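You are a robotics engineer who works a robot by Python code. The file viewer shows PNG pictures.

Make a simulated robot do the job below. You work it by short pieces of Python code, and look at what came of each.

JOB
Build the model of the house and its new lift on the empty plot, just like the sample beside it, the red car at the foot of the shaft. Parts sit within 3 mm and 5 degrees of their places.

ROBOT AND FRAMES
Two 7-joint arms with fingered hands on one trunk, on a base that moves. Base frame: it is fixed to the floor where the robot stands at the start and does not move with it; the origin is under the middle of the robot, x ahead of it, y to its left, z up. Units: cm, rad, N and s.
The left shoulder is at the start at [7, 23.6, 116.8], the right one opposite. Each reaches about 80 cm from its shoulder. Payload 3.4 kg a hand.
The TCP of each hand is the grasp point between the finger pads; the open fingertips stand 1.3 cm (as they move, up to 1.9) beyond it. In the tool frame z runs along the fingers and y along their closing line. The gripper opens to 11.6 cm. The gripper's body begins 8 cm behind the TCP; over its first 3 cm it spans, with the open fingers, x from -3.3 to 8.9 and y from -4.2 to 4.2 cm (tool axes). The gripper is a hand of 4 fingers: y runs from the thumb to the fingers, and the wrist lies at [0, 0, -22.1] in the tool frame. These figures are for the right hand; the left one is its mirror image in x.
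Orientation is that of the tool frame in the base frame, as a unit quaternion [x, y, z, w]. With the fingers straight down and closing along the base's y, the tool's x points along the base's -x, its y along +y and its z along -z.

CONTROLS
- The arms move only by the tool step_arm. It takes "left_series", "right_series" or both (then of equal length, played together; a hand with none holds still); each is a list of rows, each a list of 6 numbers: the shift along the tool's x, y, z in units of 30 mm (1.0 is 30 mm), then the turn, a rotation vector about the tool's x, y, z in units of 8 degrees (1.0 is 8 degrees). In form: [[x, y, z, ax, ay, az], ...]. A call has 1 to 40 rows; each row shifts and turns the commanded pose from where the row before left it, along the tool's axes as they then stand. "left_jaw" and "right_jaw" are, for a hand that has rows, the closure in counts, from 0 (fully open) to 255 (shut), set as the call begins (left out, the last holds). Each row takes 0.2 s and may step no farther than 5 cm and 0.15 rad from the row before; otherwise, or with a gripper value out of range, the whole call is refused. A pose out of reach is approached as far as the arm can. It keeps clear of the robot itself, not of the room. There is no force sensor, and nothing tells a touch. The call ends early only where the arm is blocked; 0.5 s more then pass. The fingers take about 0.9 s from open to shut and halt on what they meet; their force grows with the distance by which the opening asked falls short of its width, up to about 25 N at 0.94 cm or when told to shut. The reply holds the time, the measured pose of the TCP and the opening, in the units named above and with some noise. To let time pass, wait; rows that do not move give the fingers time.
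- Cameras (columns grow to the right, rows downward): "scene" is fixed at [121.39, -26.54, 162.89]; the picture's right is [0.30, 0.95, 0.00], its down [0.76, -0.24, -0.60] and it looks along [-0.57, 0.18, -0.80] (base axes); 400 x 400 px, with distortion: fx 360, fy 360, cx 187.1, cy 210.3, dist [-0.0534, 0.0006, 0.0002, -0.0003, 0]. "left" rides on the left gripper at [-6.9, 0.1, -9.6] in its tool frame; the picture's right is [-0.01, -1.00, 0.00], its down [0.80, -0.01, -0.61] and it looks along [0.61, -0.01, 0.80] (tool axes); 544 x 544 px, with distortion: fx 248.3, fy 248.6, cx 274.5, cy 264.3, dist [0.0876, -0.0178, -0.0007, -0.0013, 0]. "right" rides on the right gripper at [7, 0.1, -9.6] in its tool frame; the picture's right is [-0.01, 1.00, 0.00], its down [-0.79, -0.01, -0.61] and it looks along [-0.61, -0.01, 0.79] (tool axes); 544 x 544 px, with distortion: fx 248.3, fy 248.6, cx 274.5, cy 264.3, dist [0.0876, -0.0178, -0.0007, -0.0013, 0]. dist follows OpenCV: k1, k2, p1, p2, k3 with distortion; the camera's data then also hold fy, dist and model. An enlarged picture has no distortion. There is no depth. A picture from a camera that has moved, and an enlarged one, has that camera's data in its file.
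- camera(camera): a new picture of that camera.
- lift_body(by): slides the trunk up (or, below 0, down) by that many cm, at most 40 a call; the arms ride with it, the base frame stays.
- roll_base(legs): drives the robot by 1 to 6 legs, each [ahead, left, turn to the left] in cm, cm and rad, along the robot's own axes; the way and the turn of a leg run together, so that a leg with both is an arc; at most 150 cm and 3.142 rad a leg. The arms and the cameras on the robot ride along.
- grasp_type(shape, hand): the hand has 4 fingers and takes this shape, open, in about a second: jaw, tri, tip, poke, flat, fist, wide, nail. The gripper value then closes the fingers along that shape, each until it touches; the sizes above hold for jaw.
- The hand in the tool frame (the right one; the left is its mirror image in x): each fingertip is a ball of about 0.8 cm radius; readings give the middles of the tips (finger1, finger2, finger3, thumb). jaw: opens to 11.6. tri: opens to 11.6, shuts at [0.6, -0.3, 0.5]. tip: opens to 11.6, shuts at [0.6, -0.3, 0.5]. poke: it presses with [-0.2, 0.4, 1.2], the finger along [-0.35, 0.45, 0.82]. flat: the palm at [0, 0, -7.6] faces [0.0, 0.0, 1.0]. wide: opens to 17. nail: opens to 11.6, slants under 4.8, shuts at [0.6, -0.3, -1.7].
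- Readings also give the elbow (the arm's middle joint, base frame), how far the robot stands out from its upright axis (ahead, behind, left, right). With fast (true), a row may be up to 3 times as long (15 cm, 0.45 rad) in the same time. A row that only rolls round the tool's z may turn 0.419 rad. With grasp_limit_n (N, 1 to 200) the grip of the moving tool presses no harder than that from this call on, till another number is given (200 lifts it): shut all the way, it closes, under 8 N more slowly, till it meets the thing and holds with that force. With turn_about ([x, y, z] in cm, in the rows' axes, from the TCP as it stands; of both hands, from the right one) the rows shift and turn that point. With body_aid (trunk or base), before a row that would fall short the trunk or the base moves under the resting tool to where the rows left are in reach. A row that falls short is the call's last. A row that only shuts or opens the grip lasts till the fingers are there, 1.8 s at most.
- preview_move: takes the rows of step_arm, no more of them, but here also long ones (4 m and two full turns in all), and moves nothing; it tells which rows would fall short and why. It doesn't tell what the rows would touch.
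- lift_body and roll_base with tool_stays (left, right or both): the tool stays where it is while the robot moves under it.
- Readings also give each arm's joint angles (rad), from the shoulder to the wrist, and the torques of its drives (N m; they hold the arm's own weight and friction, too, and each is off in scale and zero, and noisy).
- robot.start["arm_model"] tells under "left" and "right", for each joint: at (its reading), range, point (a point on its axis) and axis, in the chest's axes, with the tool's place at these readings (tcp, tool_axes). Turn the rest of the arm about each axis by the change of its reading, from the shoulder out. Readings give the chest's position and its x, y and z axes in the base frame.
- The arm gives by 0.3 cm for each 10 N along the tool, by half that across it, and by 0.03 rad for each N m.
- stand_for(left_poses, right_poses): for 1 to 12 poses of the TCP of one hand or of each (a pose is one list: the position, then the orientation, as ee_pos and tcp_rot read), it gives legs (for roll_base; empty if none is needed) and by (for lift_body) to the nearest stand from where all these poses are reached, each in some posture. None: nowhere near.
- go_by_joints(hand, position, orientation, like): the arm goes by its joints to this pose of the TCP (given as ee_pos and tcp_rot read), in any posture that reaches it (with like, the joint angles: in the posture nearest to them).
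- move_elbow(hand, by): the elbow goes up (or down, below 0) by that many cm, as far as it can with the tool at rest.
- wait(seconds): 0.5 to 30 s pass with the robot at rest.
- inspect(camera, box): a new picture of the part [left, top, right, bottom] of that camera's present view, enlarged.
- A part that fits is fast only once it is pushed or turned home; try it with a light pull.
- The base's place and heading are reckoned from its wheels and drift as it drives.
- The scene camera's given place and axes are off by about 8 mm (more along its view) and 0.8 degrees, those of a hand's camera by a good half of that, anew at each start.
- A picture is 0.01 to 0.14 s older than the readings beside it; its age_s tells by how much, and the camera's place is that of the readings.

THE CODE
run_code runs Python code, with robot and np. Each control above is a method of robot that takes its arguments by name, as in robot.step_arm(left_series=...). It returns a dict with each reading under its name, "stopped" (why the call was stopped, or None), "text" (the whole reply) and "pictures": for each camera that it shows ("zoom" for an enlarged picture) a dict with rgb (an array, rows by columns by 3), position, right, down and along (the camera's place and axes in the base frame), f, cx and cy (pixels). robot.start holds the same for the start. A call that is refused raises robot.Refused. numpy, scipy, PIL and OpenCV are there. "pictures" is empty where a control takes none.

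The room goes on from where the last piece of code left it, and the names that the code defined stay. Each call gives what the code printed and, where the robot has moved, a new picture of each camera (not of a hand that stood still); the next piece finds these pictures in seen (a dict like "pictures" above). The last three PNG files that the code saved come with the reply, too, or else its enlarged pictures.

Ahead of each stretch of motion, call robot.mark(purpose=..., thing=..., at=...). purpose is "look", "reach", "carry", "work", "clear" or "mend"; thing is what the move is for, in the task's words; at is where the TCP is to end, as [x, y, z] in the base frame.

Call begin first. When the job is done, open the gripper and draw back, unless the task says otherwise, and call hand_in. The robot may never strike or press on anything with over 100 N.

Request:
begin()

```text
The code runs in /workdir/runs/start0.
time: 0.0
left_ee_pos: [42.15, 14.38, 108.57]
left_tcp_rot: [0.0, 1.0, 0.0, -0.001]
left_width: 11.6
left_shape: jaw
left_fingertips: [[-1.88, 6.66, 0.51], [1.87, 6.59, 0.5], [1.93, -6.63, 0.51], [-1.92, -6.65, 0.55]]
left_joint angles: [1.55, 0.688, -1.1, 1.881, -1.44, 2.011, -0.353]
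left_joint torques: [17.1, 0.97, 9.62, -0.71, -0.04, 0.07, -0.1]
left_elbow: [29.81, 39.02, 117.78]
right_ee_pos: [37.53, -25.05, 104.62]
right_tcp_rot: [0.0, 1.0, 0.0, -0.001]
right_width: 11.62
right_shape: jaw
right_fingertips: [[1.89, 6.53, 0.53], [-1.87, 6.62, 0.57], [-1.93, -6.58, 0.44], [1.89, -6.59, 0.49]]
right_joint angles: [1.204, 1.11, -0.813, 2.182, -1.459, 2.009, 2.606]
right_joint torques: [10.36, 3.2, 6.43, -0.01, -0.06, -0.11, 0.16]
right_elbow: [20.92, -47.07, 113.66]
trunk travel left (down, up): [-67.5, 26.5]
robot x, y, heading: [0.29, -0.05, 0.002]
stands out: [51.7, 26.3, 46.2, 54.6]
chest position: [0.31, -0.05, 116.85]
chest axes: [[1.0, 0.0, -0.0026], [0.0, 1.0, 0.0004], [0.0026, -0.0004, 1.0]]
at 0 s; pictures: scene, right, left
```

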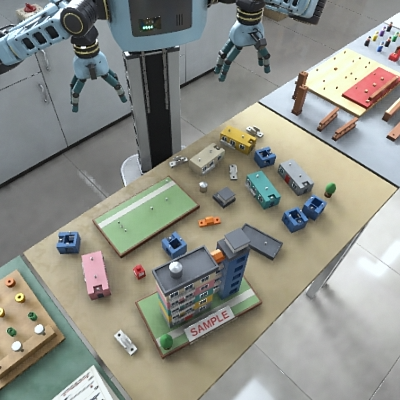

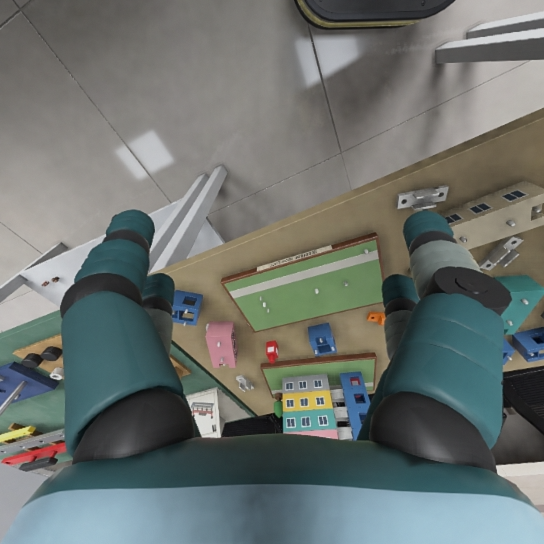

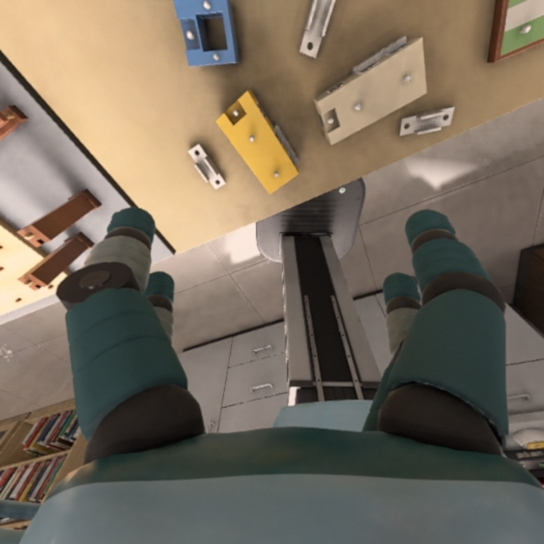

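```python
import numpy as np, json
from PIL import Image
print(robot.start.keys())
print(robot.start['text'])
for k,v in robot.start['pictures'].items():
    print(k,{a:(b if a!='rgb' else b.shape) for a,b in v.items()})
r=robot.inspect(camera='scene',box=[130,210,290,370])
print(r['text'])
print({a:(b if a!='rgb' else b.shape) for a,b in r['pictures']['zoom'].items()})
r=robot.inspect(camera='scene',box=[160,110,350,260])
r=robot.inspect(camera='scene',box=[40,160,240,360])
```

```text
dict_keys(['stopped', 'text', 'time', 'left_ee_pos', 'left_tcp_rot', 'left_width', 'left_shape', 'left_fingertips', 'left_joint angles', 'left_joint torques', 'left_elbow', 'right_ee_pos', 'right_tcp_rot', 'right_width', 'right_shape', 'right_fingertips', 'right_joint angles', 'right_joint torques', 'right_elbow', 'trunk travel left (down, up)', 'robot x, y, heading', 'stands out', 'chest position', 'chest axes', 'pictures', 'arm_model'])
time: 0.0
left_ee_pos: [42.15, 14.38, 108.57]
left_tcp_rot: [0.0, 1.0, 0.0, -0.001]
left_width: 11.6
left_shape: jaw
left_fingertips: [[-1.88, 6.66, 0.51], [1.87, 6.59, 0.5], [1.93, -6.63, 0.51], [-1.92, -6.65, 0.55]]
left_joint angles: [1.55, 0.688, -1.1, 1.881, -1.44, 2.011, -0.353]
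left_joint torques: [17.1, 0.97, 9.62, -0.71, -0.04, 0.07, -0.1]
left_elbow: [29.81, 39.02, 117.78]
right_ee_pos: [37.53, -25.05, 104.62]
right_tcp_rot: [0.0, 1.0, 0.0, -0.001]
right_width: 11.62
right_shape: jaw
right_fingertips: [[1.89, 6.53, 0.53], [-1.87, 6.62, 0.57], [-1.93, -6.58, 0.44], [1.89, -6.59, 0.49]]
right_joint angles: [1.204, 1.11, -0.813, 2.182, -1.459, 2.009, 2.606]
right_joint torques: [10.36, 3.2, 6.43, -0.01, -0.06, -0.11, 0.16]
right_elbow: [20.92, -47.07, 113.66]
trunk travel left (down, up): [-67.5, 26.5]
robot x, y, heading: [0.29, -0.05, 0.002]
stands out: [51.7, 26.3, 46.2, 54.6]
chest position: [0.31, -0.05, 116.85]
chest axes: [[1.0, 0.0, -0.0026], [0.0, 1.0, 0.0004], [0.0026, -0.0004, 1.0]]
scene {'position': array([121.39, -26.54, 162.89]), 'right': array([0.2995, 0.9541, 0.    ]), 'down': array([ 0.7625, -0.2394, -0.601 ]), 'along': array([-0.5735,  0.18  , -0.7992]), 'f': 360.0, 'cx': 187.1, 'cy': 210.3, 'fy': 360.0, 'dist': array([-0.0534,  0.0006,  0.0002, -0.0003,  0.    ]), 'model': 'radial', 'age_s': 0.047, 'rgb': (400, 400, 3)}
right {'position': array([ 30.45, -25.06, 114.14]), 'right': array([8.4e-03, 1.0e+00, 5.0e-04]), 'down': array([ 0.7959, -0.007 ,  0.6053]), 'along': array([ 0.6053, -0.0047, -0.7959]), 'f': 248.3, 'cx': 274.5, 'cy': 264.3, 'fy': 248.6, 'dist': array([ 0.0876, -0.0178, -0.0007, -0.0013,  0.    ]), 'model': 'radial', 'age_s': 0.04, 'rgb': (544, 544, 3)}
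left {'position': array([ 49.09,  14.31, 118.25]), 'right': array([ 8.4e-03, -1.0e+00, -8.0e-04]), 'down': array([-0.7941, -0.0072,  0.6078]), 'along': array([-0.6077, -0.0045, -0.7942]), 'f': 248.3, 'cx': 274.5, 'cy': 264.3, 'fy': 248.6, 'dist': array([ 0.0876, -0.0178, -0.0007, -0.0013,  0.    ]), 'model': 'radial', 'age_s': 0.029, 'rgb': (544, 544, 3)}
2.46 times; it has an f, cx and cy of its own
{'position': array([121.39, -26.54, 162.89]), 'right': array([0.2995, 0.9541, 0.    ]), 'down': array([ 0.7625, -0.2394, -0.601 ]), 'along': array([-0.5735,  0.18  , -0.7992]), 'f': 886.8, 'cx': 142.3, 'cy': 0.5, 'age_s': 0.047, 'rgb': (400, 400, 3)}
at 0 s; pictures: 002_zoom.png, 003_zoom.png, 004_zoom.png
```

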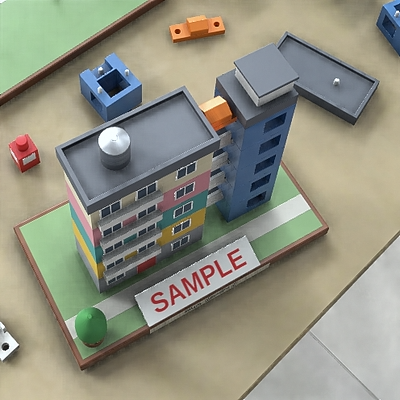

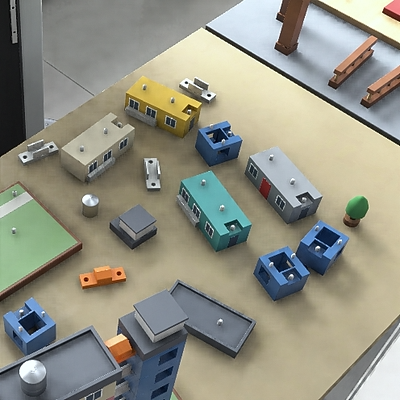

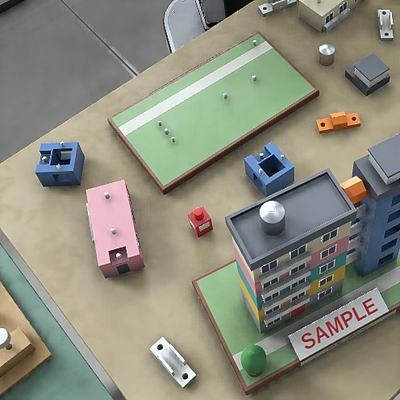

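```python
import cv2
def Z(cam,box,name=None,size=None):
    r=robot.inspect(camera=cam,box=box)
    p=r['pictures']['zoom']
    if name:
        im=Image.fromarray(p['rgb'])
        if size: im=im.resize((size,size),Image.LANCZOS)
        im.save(name)
    return p
a=Z('scene',[195,220,265,290],'a.png',900)
b=Z('scene',[150,250,230,330],'b.png',900)
c=Z('scene',[190,260,270,340],'c.png',900)
```

```text
at 0 s; pictures: a.png, b.png, c.png
```

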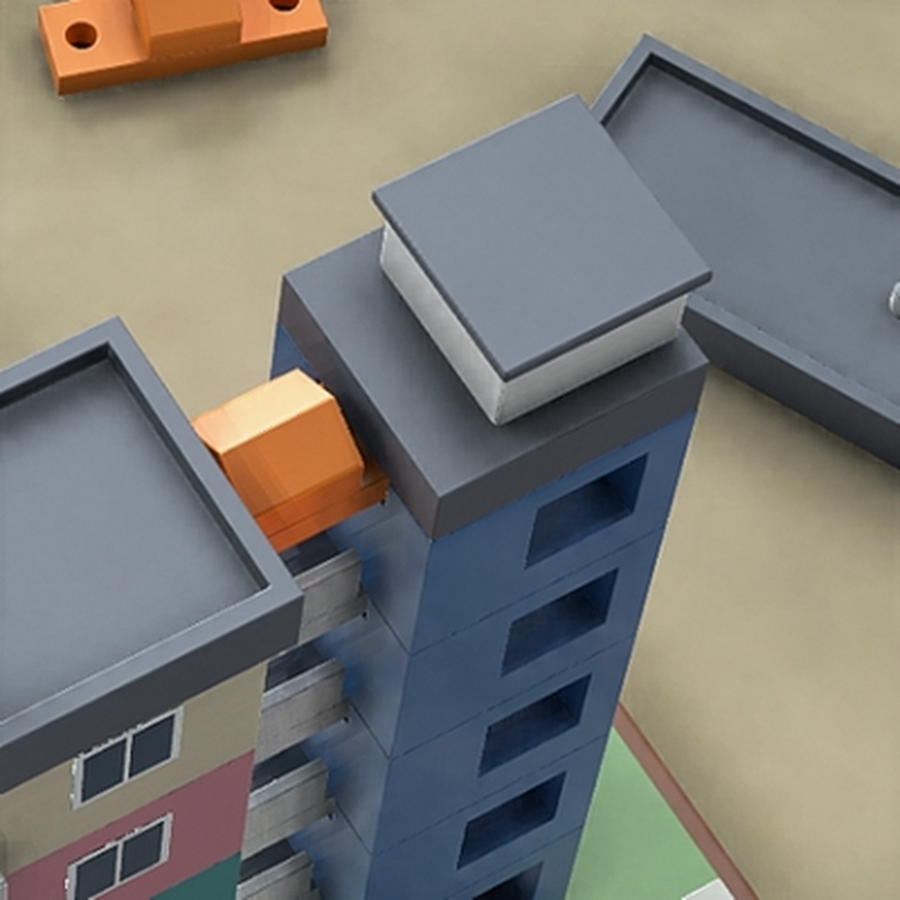

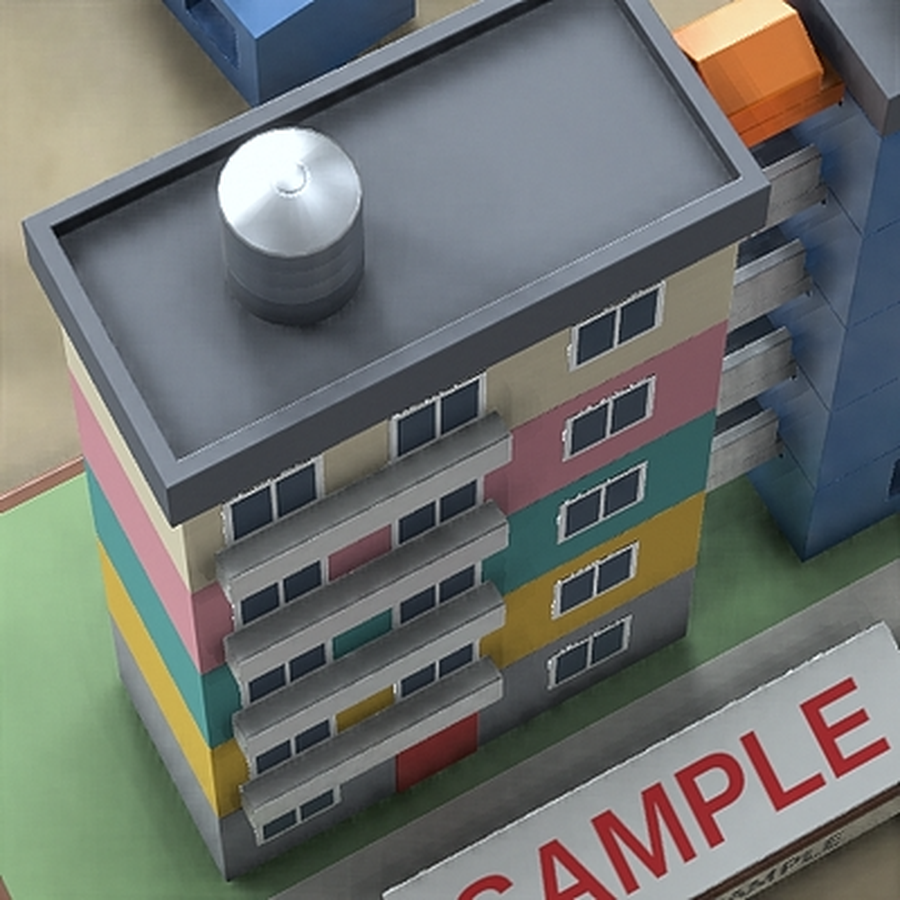

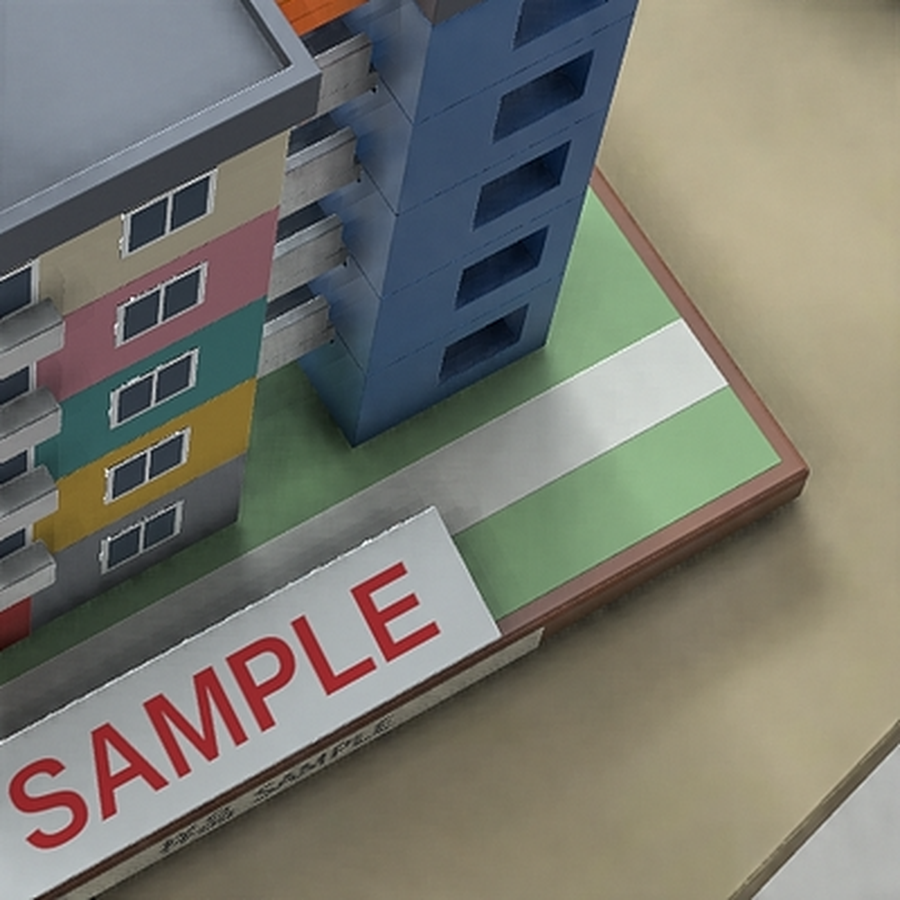

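```python
a=Z('right',[255,330,385,460],'a.png',1000)
b=Z('right',[210,210,400,400],'b.png',1000)
c=Z('left',[160,0,460,300],'c.png',1000)
```

```text
at 0 s; pictures: a.png, b.png, c.png
```

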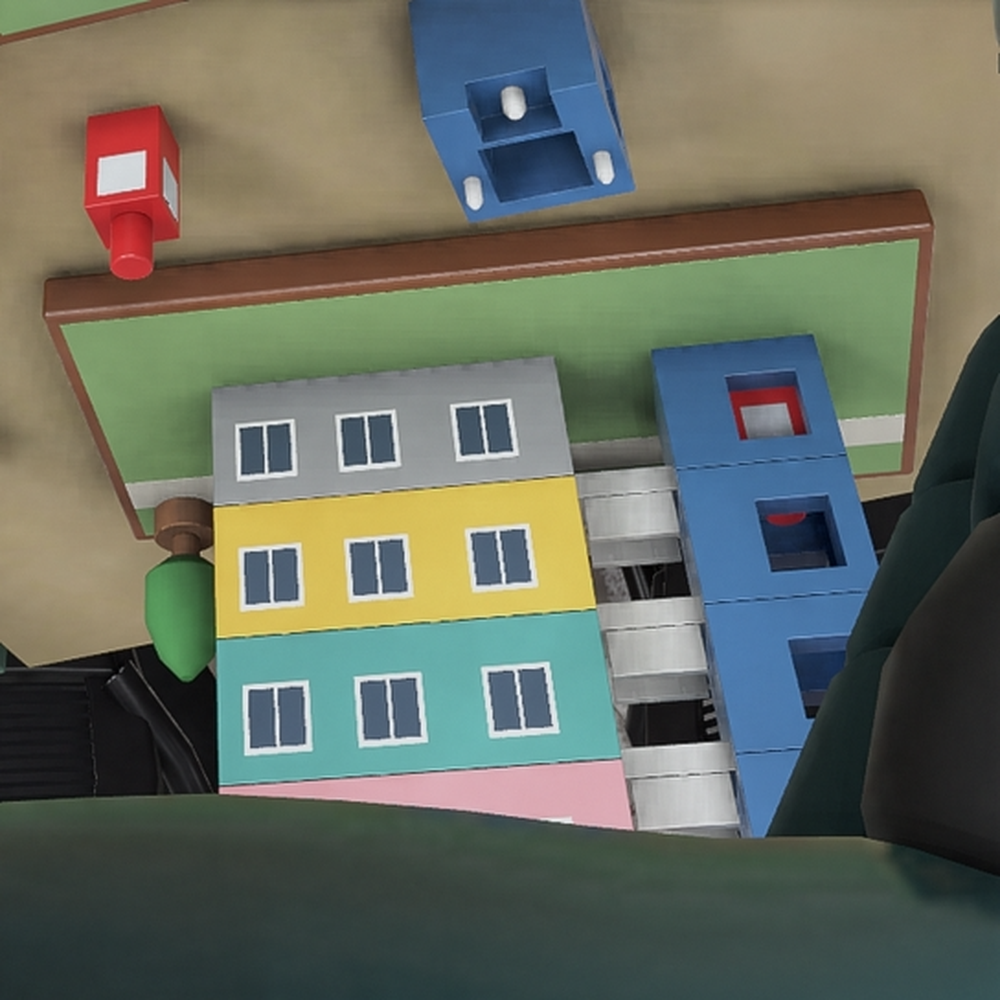

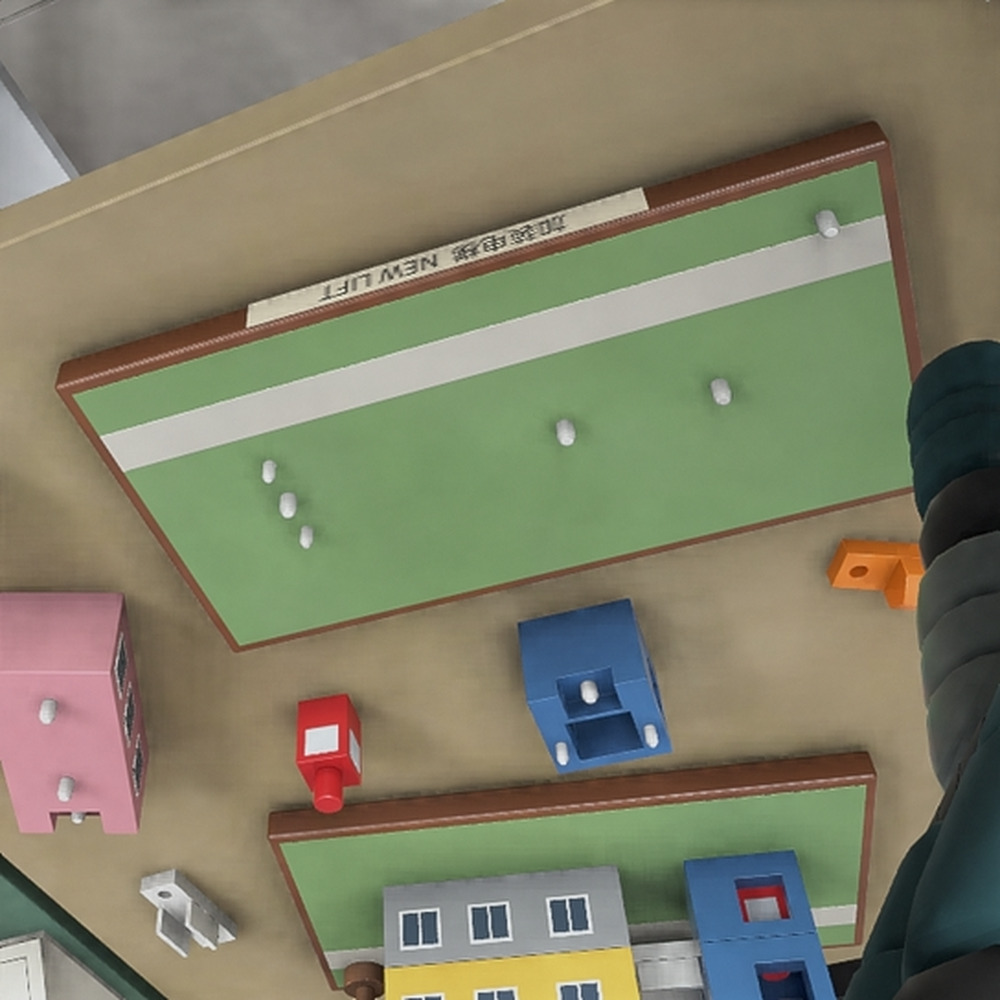

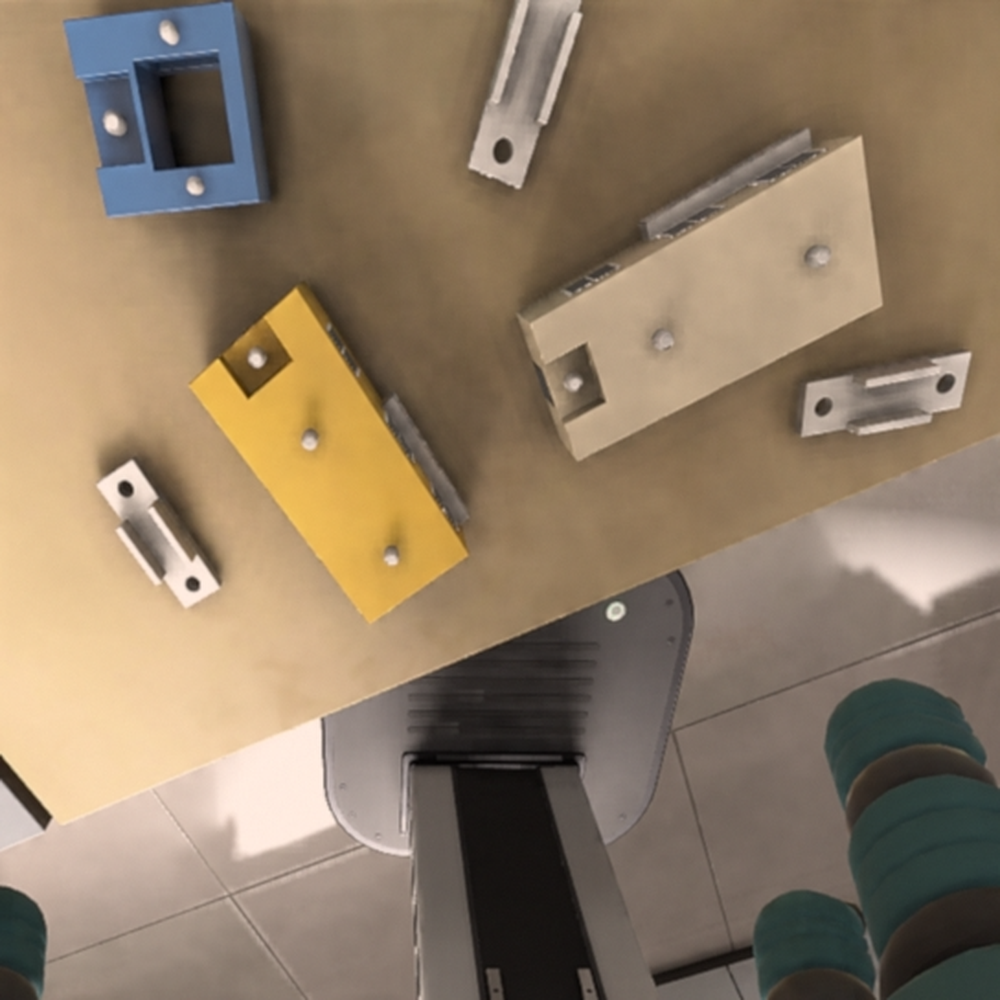

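```python
a=Z('scene',[215,118,282,185],'a.png',1000)
b=Z('scene',[240,152,320,232],'b.png',1000)
c=Z('scene',[272,170,342,240],'c.png',1000)
```

```text
at 0 s; pictures: a.png, b.png, c.png
```

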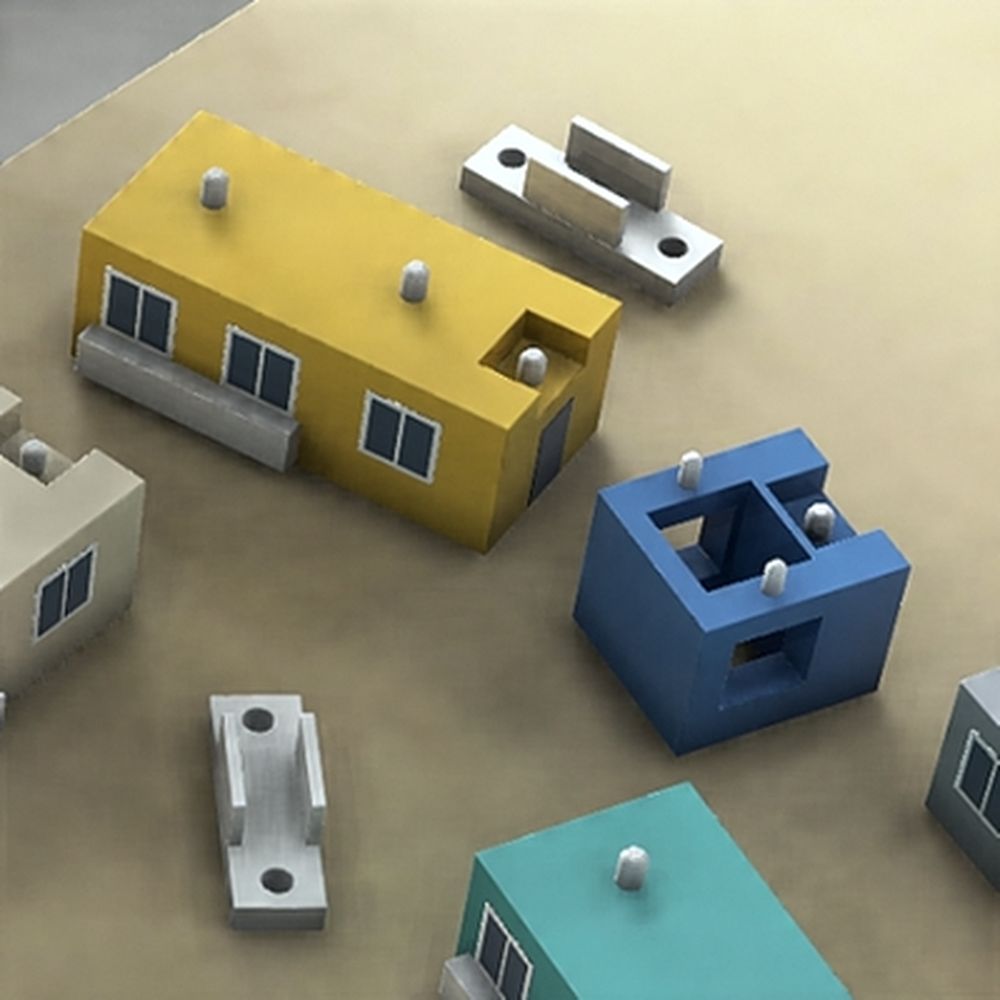

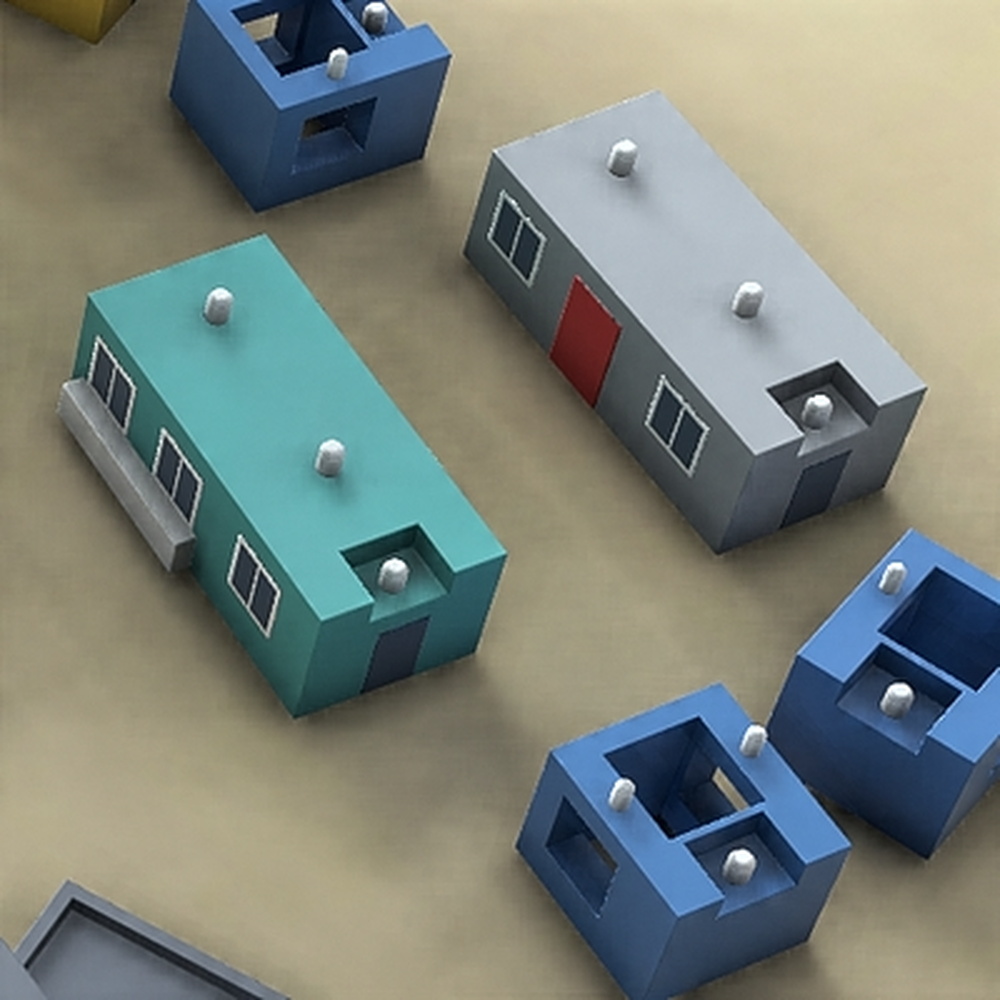

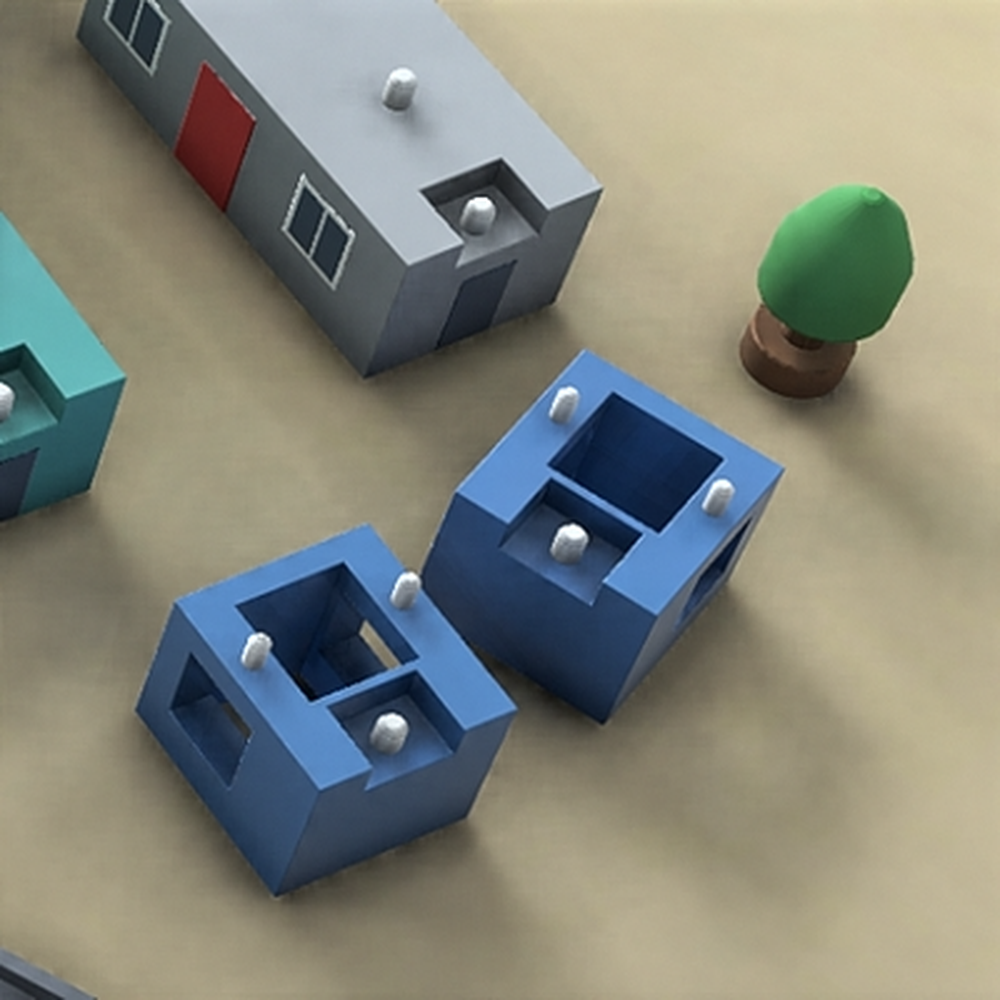

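```python
a=Z('scene',[165,138,245,218],'a.png',1000)
b=Z('scene',[125,205,225,305],'b.png',1000)
c=Z('scene',[48,222,128,302],'c.png',1000)
```

```text
at 0 s; pictures: a.png, b.png, c.png
```

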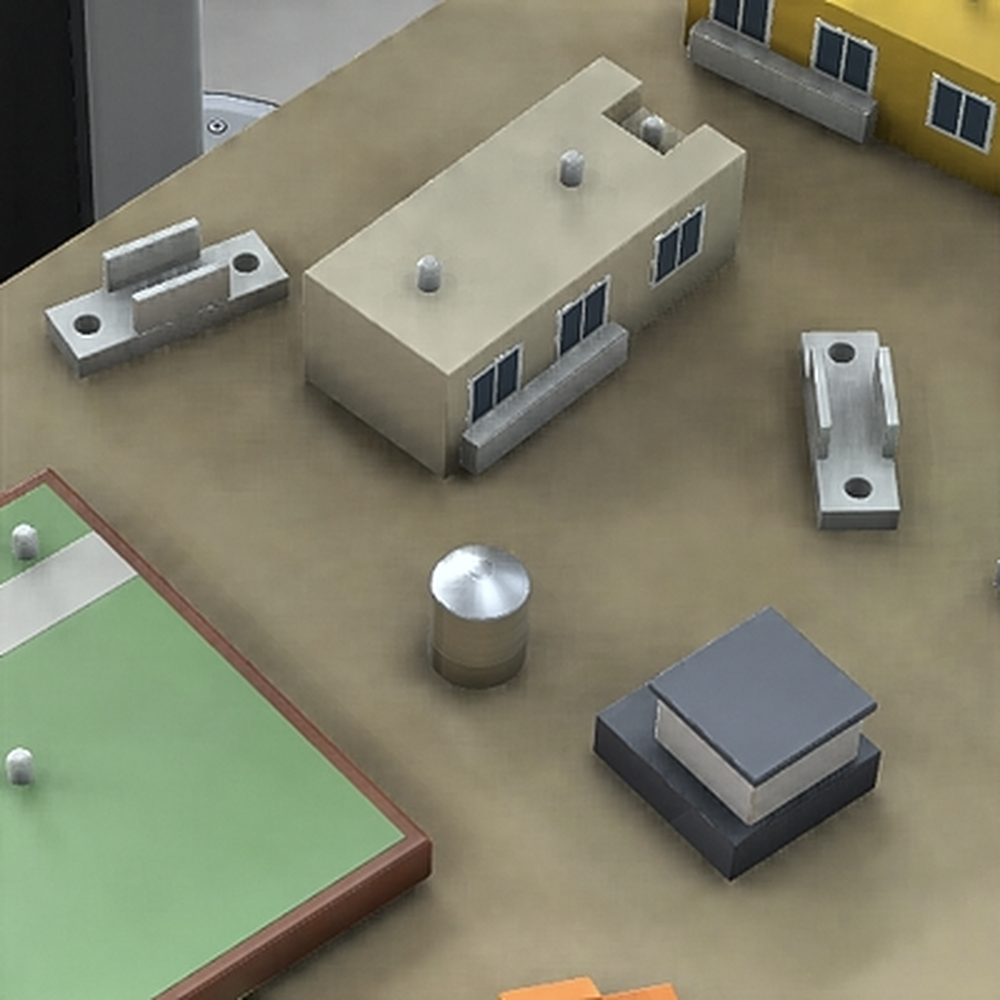

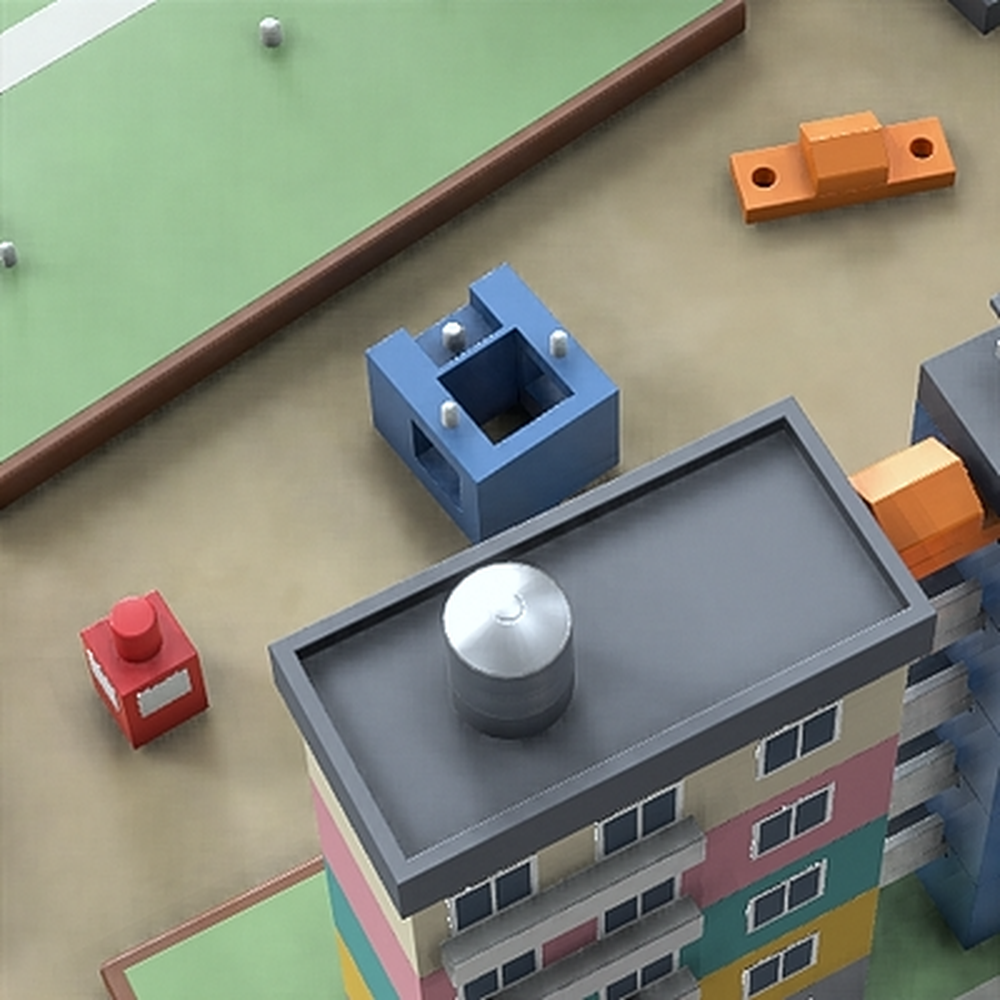

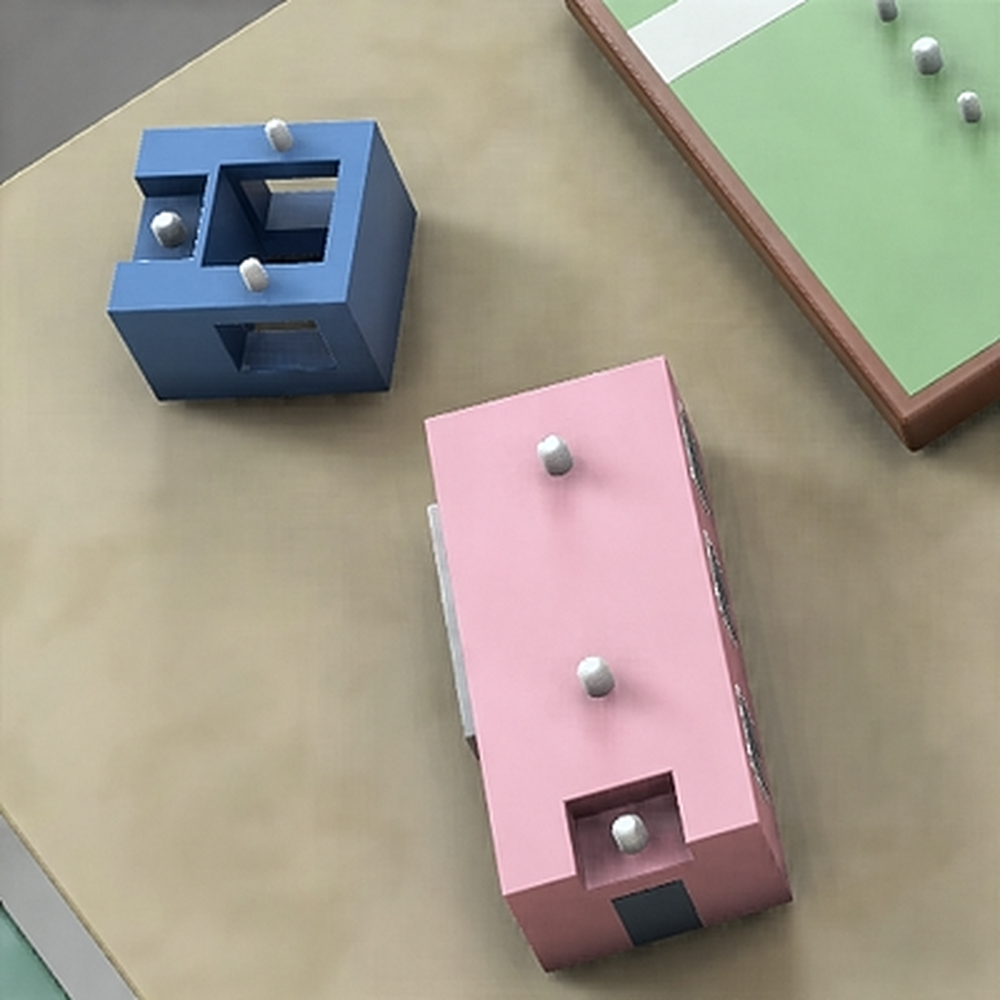

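```python
import time, pickle, os
from scipy.spatial.transform import Rotation as Rot
from scipy.optimize import least_squares
print(os.getcwd(), os.cpu_count())
def camR(p):
    R=np.stack([p['right'],p['down'],p['along']],1).astype(float)
    U,S,Vt=np.linalg.svd(R); return U@Vt
def mosaic(cam,box,zoom=6.0,F=None):
    N=400 if cam=='scene' else 544
    f0=360.0 if cam=='scene' else 248.3
    F=F or f0*zoom
    t=N/zoom
    x0,y0,x1,y1=box
    nx=max(1,int(np.ceil((x1-x0-t)/(t*0.88)))+1); ny=max(1,int(np.ceil((y1-y0-t)/(t*0.88)))+1)
    xs=np.linspace(x0,x1-t,nx) if nx>1 else [(x0+x1-t)/2]
    ys=np.linspace(y0,y1-t,ny) if ny>1 else [(y0+y1-t)/2]
    tiles=[]
    for y in ys:
        for x in xs:
            x=min(max(x,0),N-t); y=min(max(y,0),N-t)
            tiles.append(robot.inspect(camera=cam,box=[int(round(x)),int(round(y)),int(round(x+t)),int(round(y+t))])['pictures']['zoom'])
    lo=np.min([[(0-p['cx'])/p['f'],(0-p['cy'])/p['f']] for p in tiles],0)
    hi=np.max([[(p['rgb'].shape[1]-p['cx'])/p['f'],(p['rgb'].shape[0]-p['cy'])/p['f']] for p in tiles],0)
    W,H=np.ceil((hi-lo)*F).astype(int)
    cx,cy=-lo*F
    acc=np.zeros((H,W,3),np.float32); ws=np.zeros((H,W),np.float32)
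    for p in tiles:
        s=F/p['f']; h,w=p['rgb'].shape[:2]
        M=np.array([[s,0,cx-s*p['cx']],[0,s,cy-s*p['cy']]])
        wx=np.minimum(np.arange(w)+1,w-np.arange(w)); wy=np.minimum(np.arange(h)+1,h-np.arange(h))
        wt=np.minimum(np.minimum.outer(wy,wx),25).astype(np.float32)**2
        im=cv2.warpAffine(p['rgb'].astype(np.float32),M,(W,H),flags=cv2.INTER_CUBIC,borderMode=cv2.BORDER_REPLICATE)
        wv=cv2.warpAffine(wt,M,(W,H),flags=cv2.INTER_LINEAR)
        acc+=im*wv[...,None]; ws+=wv
    img=np.clip(acc/np.maximum(ws,1e-6)[...,None],0,255).astype(np.uint8)
    Rm=Rot.from_matrix([camR(p) for p in tiles]).mean().as_matrix()
    return dict(cam=cam,rgb=img,f=F,cx=cx,cy=cy,pos=np.mean([p['position'] for p in tiles],0),R=Rm,
                poss=np.array([p['position'] for p in tiles]),Rs=np.array([camR(p) for p in tiles]))
t0=time.time()
S0=mosaic('scene',[45,115,345,365]); print(time.time()-t0,S0['rgb'].shape)
R0=mosaic('right',[160,170,544,445]); print(time.time()-t0,R0['rgb'].shape)
L0=mosaic('left',[160,0,544,215]); print(time.time()-t0,L0['rgb'].shape)
print(R0['poss'].std(0),L0['poss'].std(0),np.degrees(Rot.from_matrix(R0['R'].T@R0['Rs']).as_rotvec().std(0)))
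pickle.dump((S0,R0,L0),open('start.pkl','wb'))
Image.fromarray(S0['rgb']).save('a.png');Image.fromarray(R0['rgb']).save('b.png');Image.fromarray(L0['rgb']).save('c.png')
```

```text
/workdir/runs/start0 2
29.8732807636261 (1531, 1838, 3)
64.26883864402771 (1618, 2214, 3)
85.207364320755 (1227, 2198, 3)
[0.00000000e+00 0.00000000e+00 2.84217094e-14] [1.42108547e-14 0.00000000e+00 0.00000000e+00] [3.53112504e-31 0.00000000e+00 5.64980006e-30]
at 0 s; pictures: a.png
```

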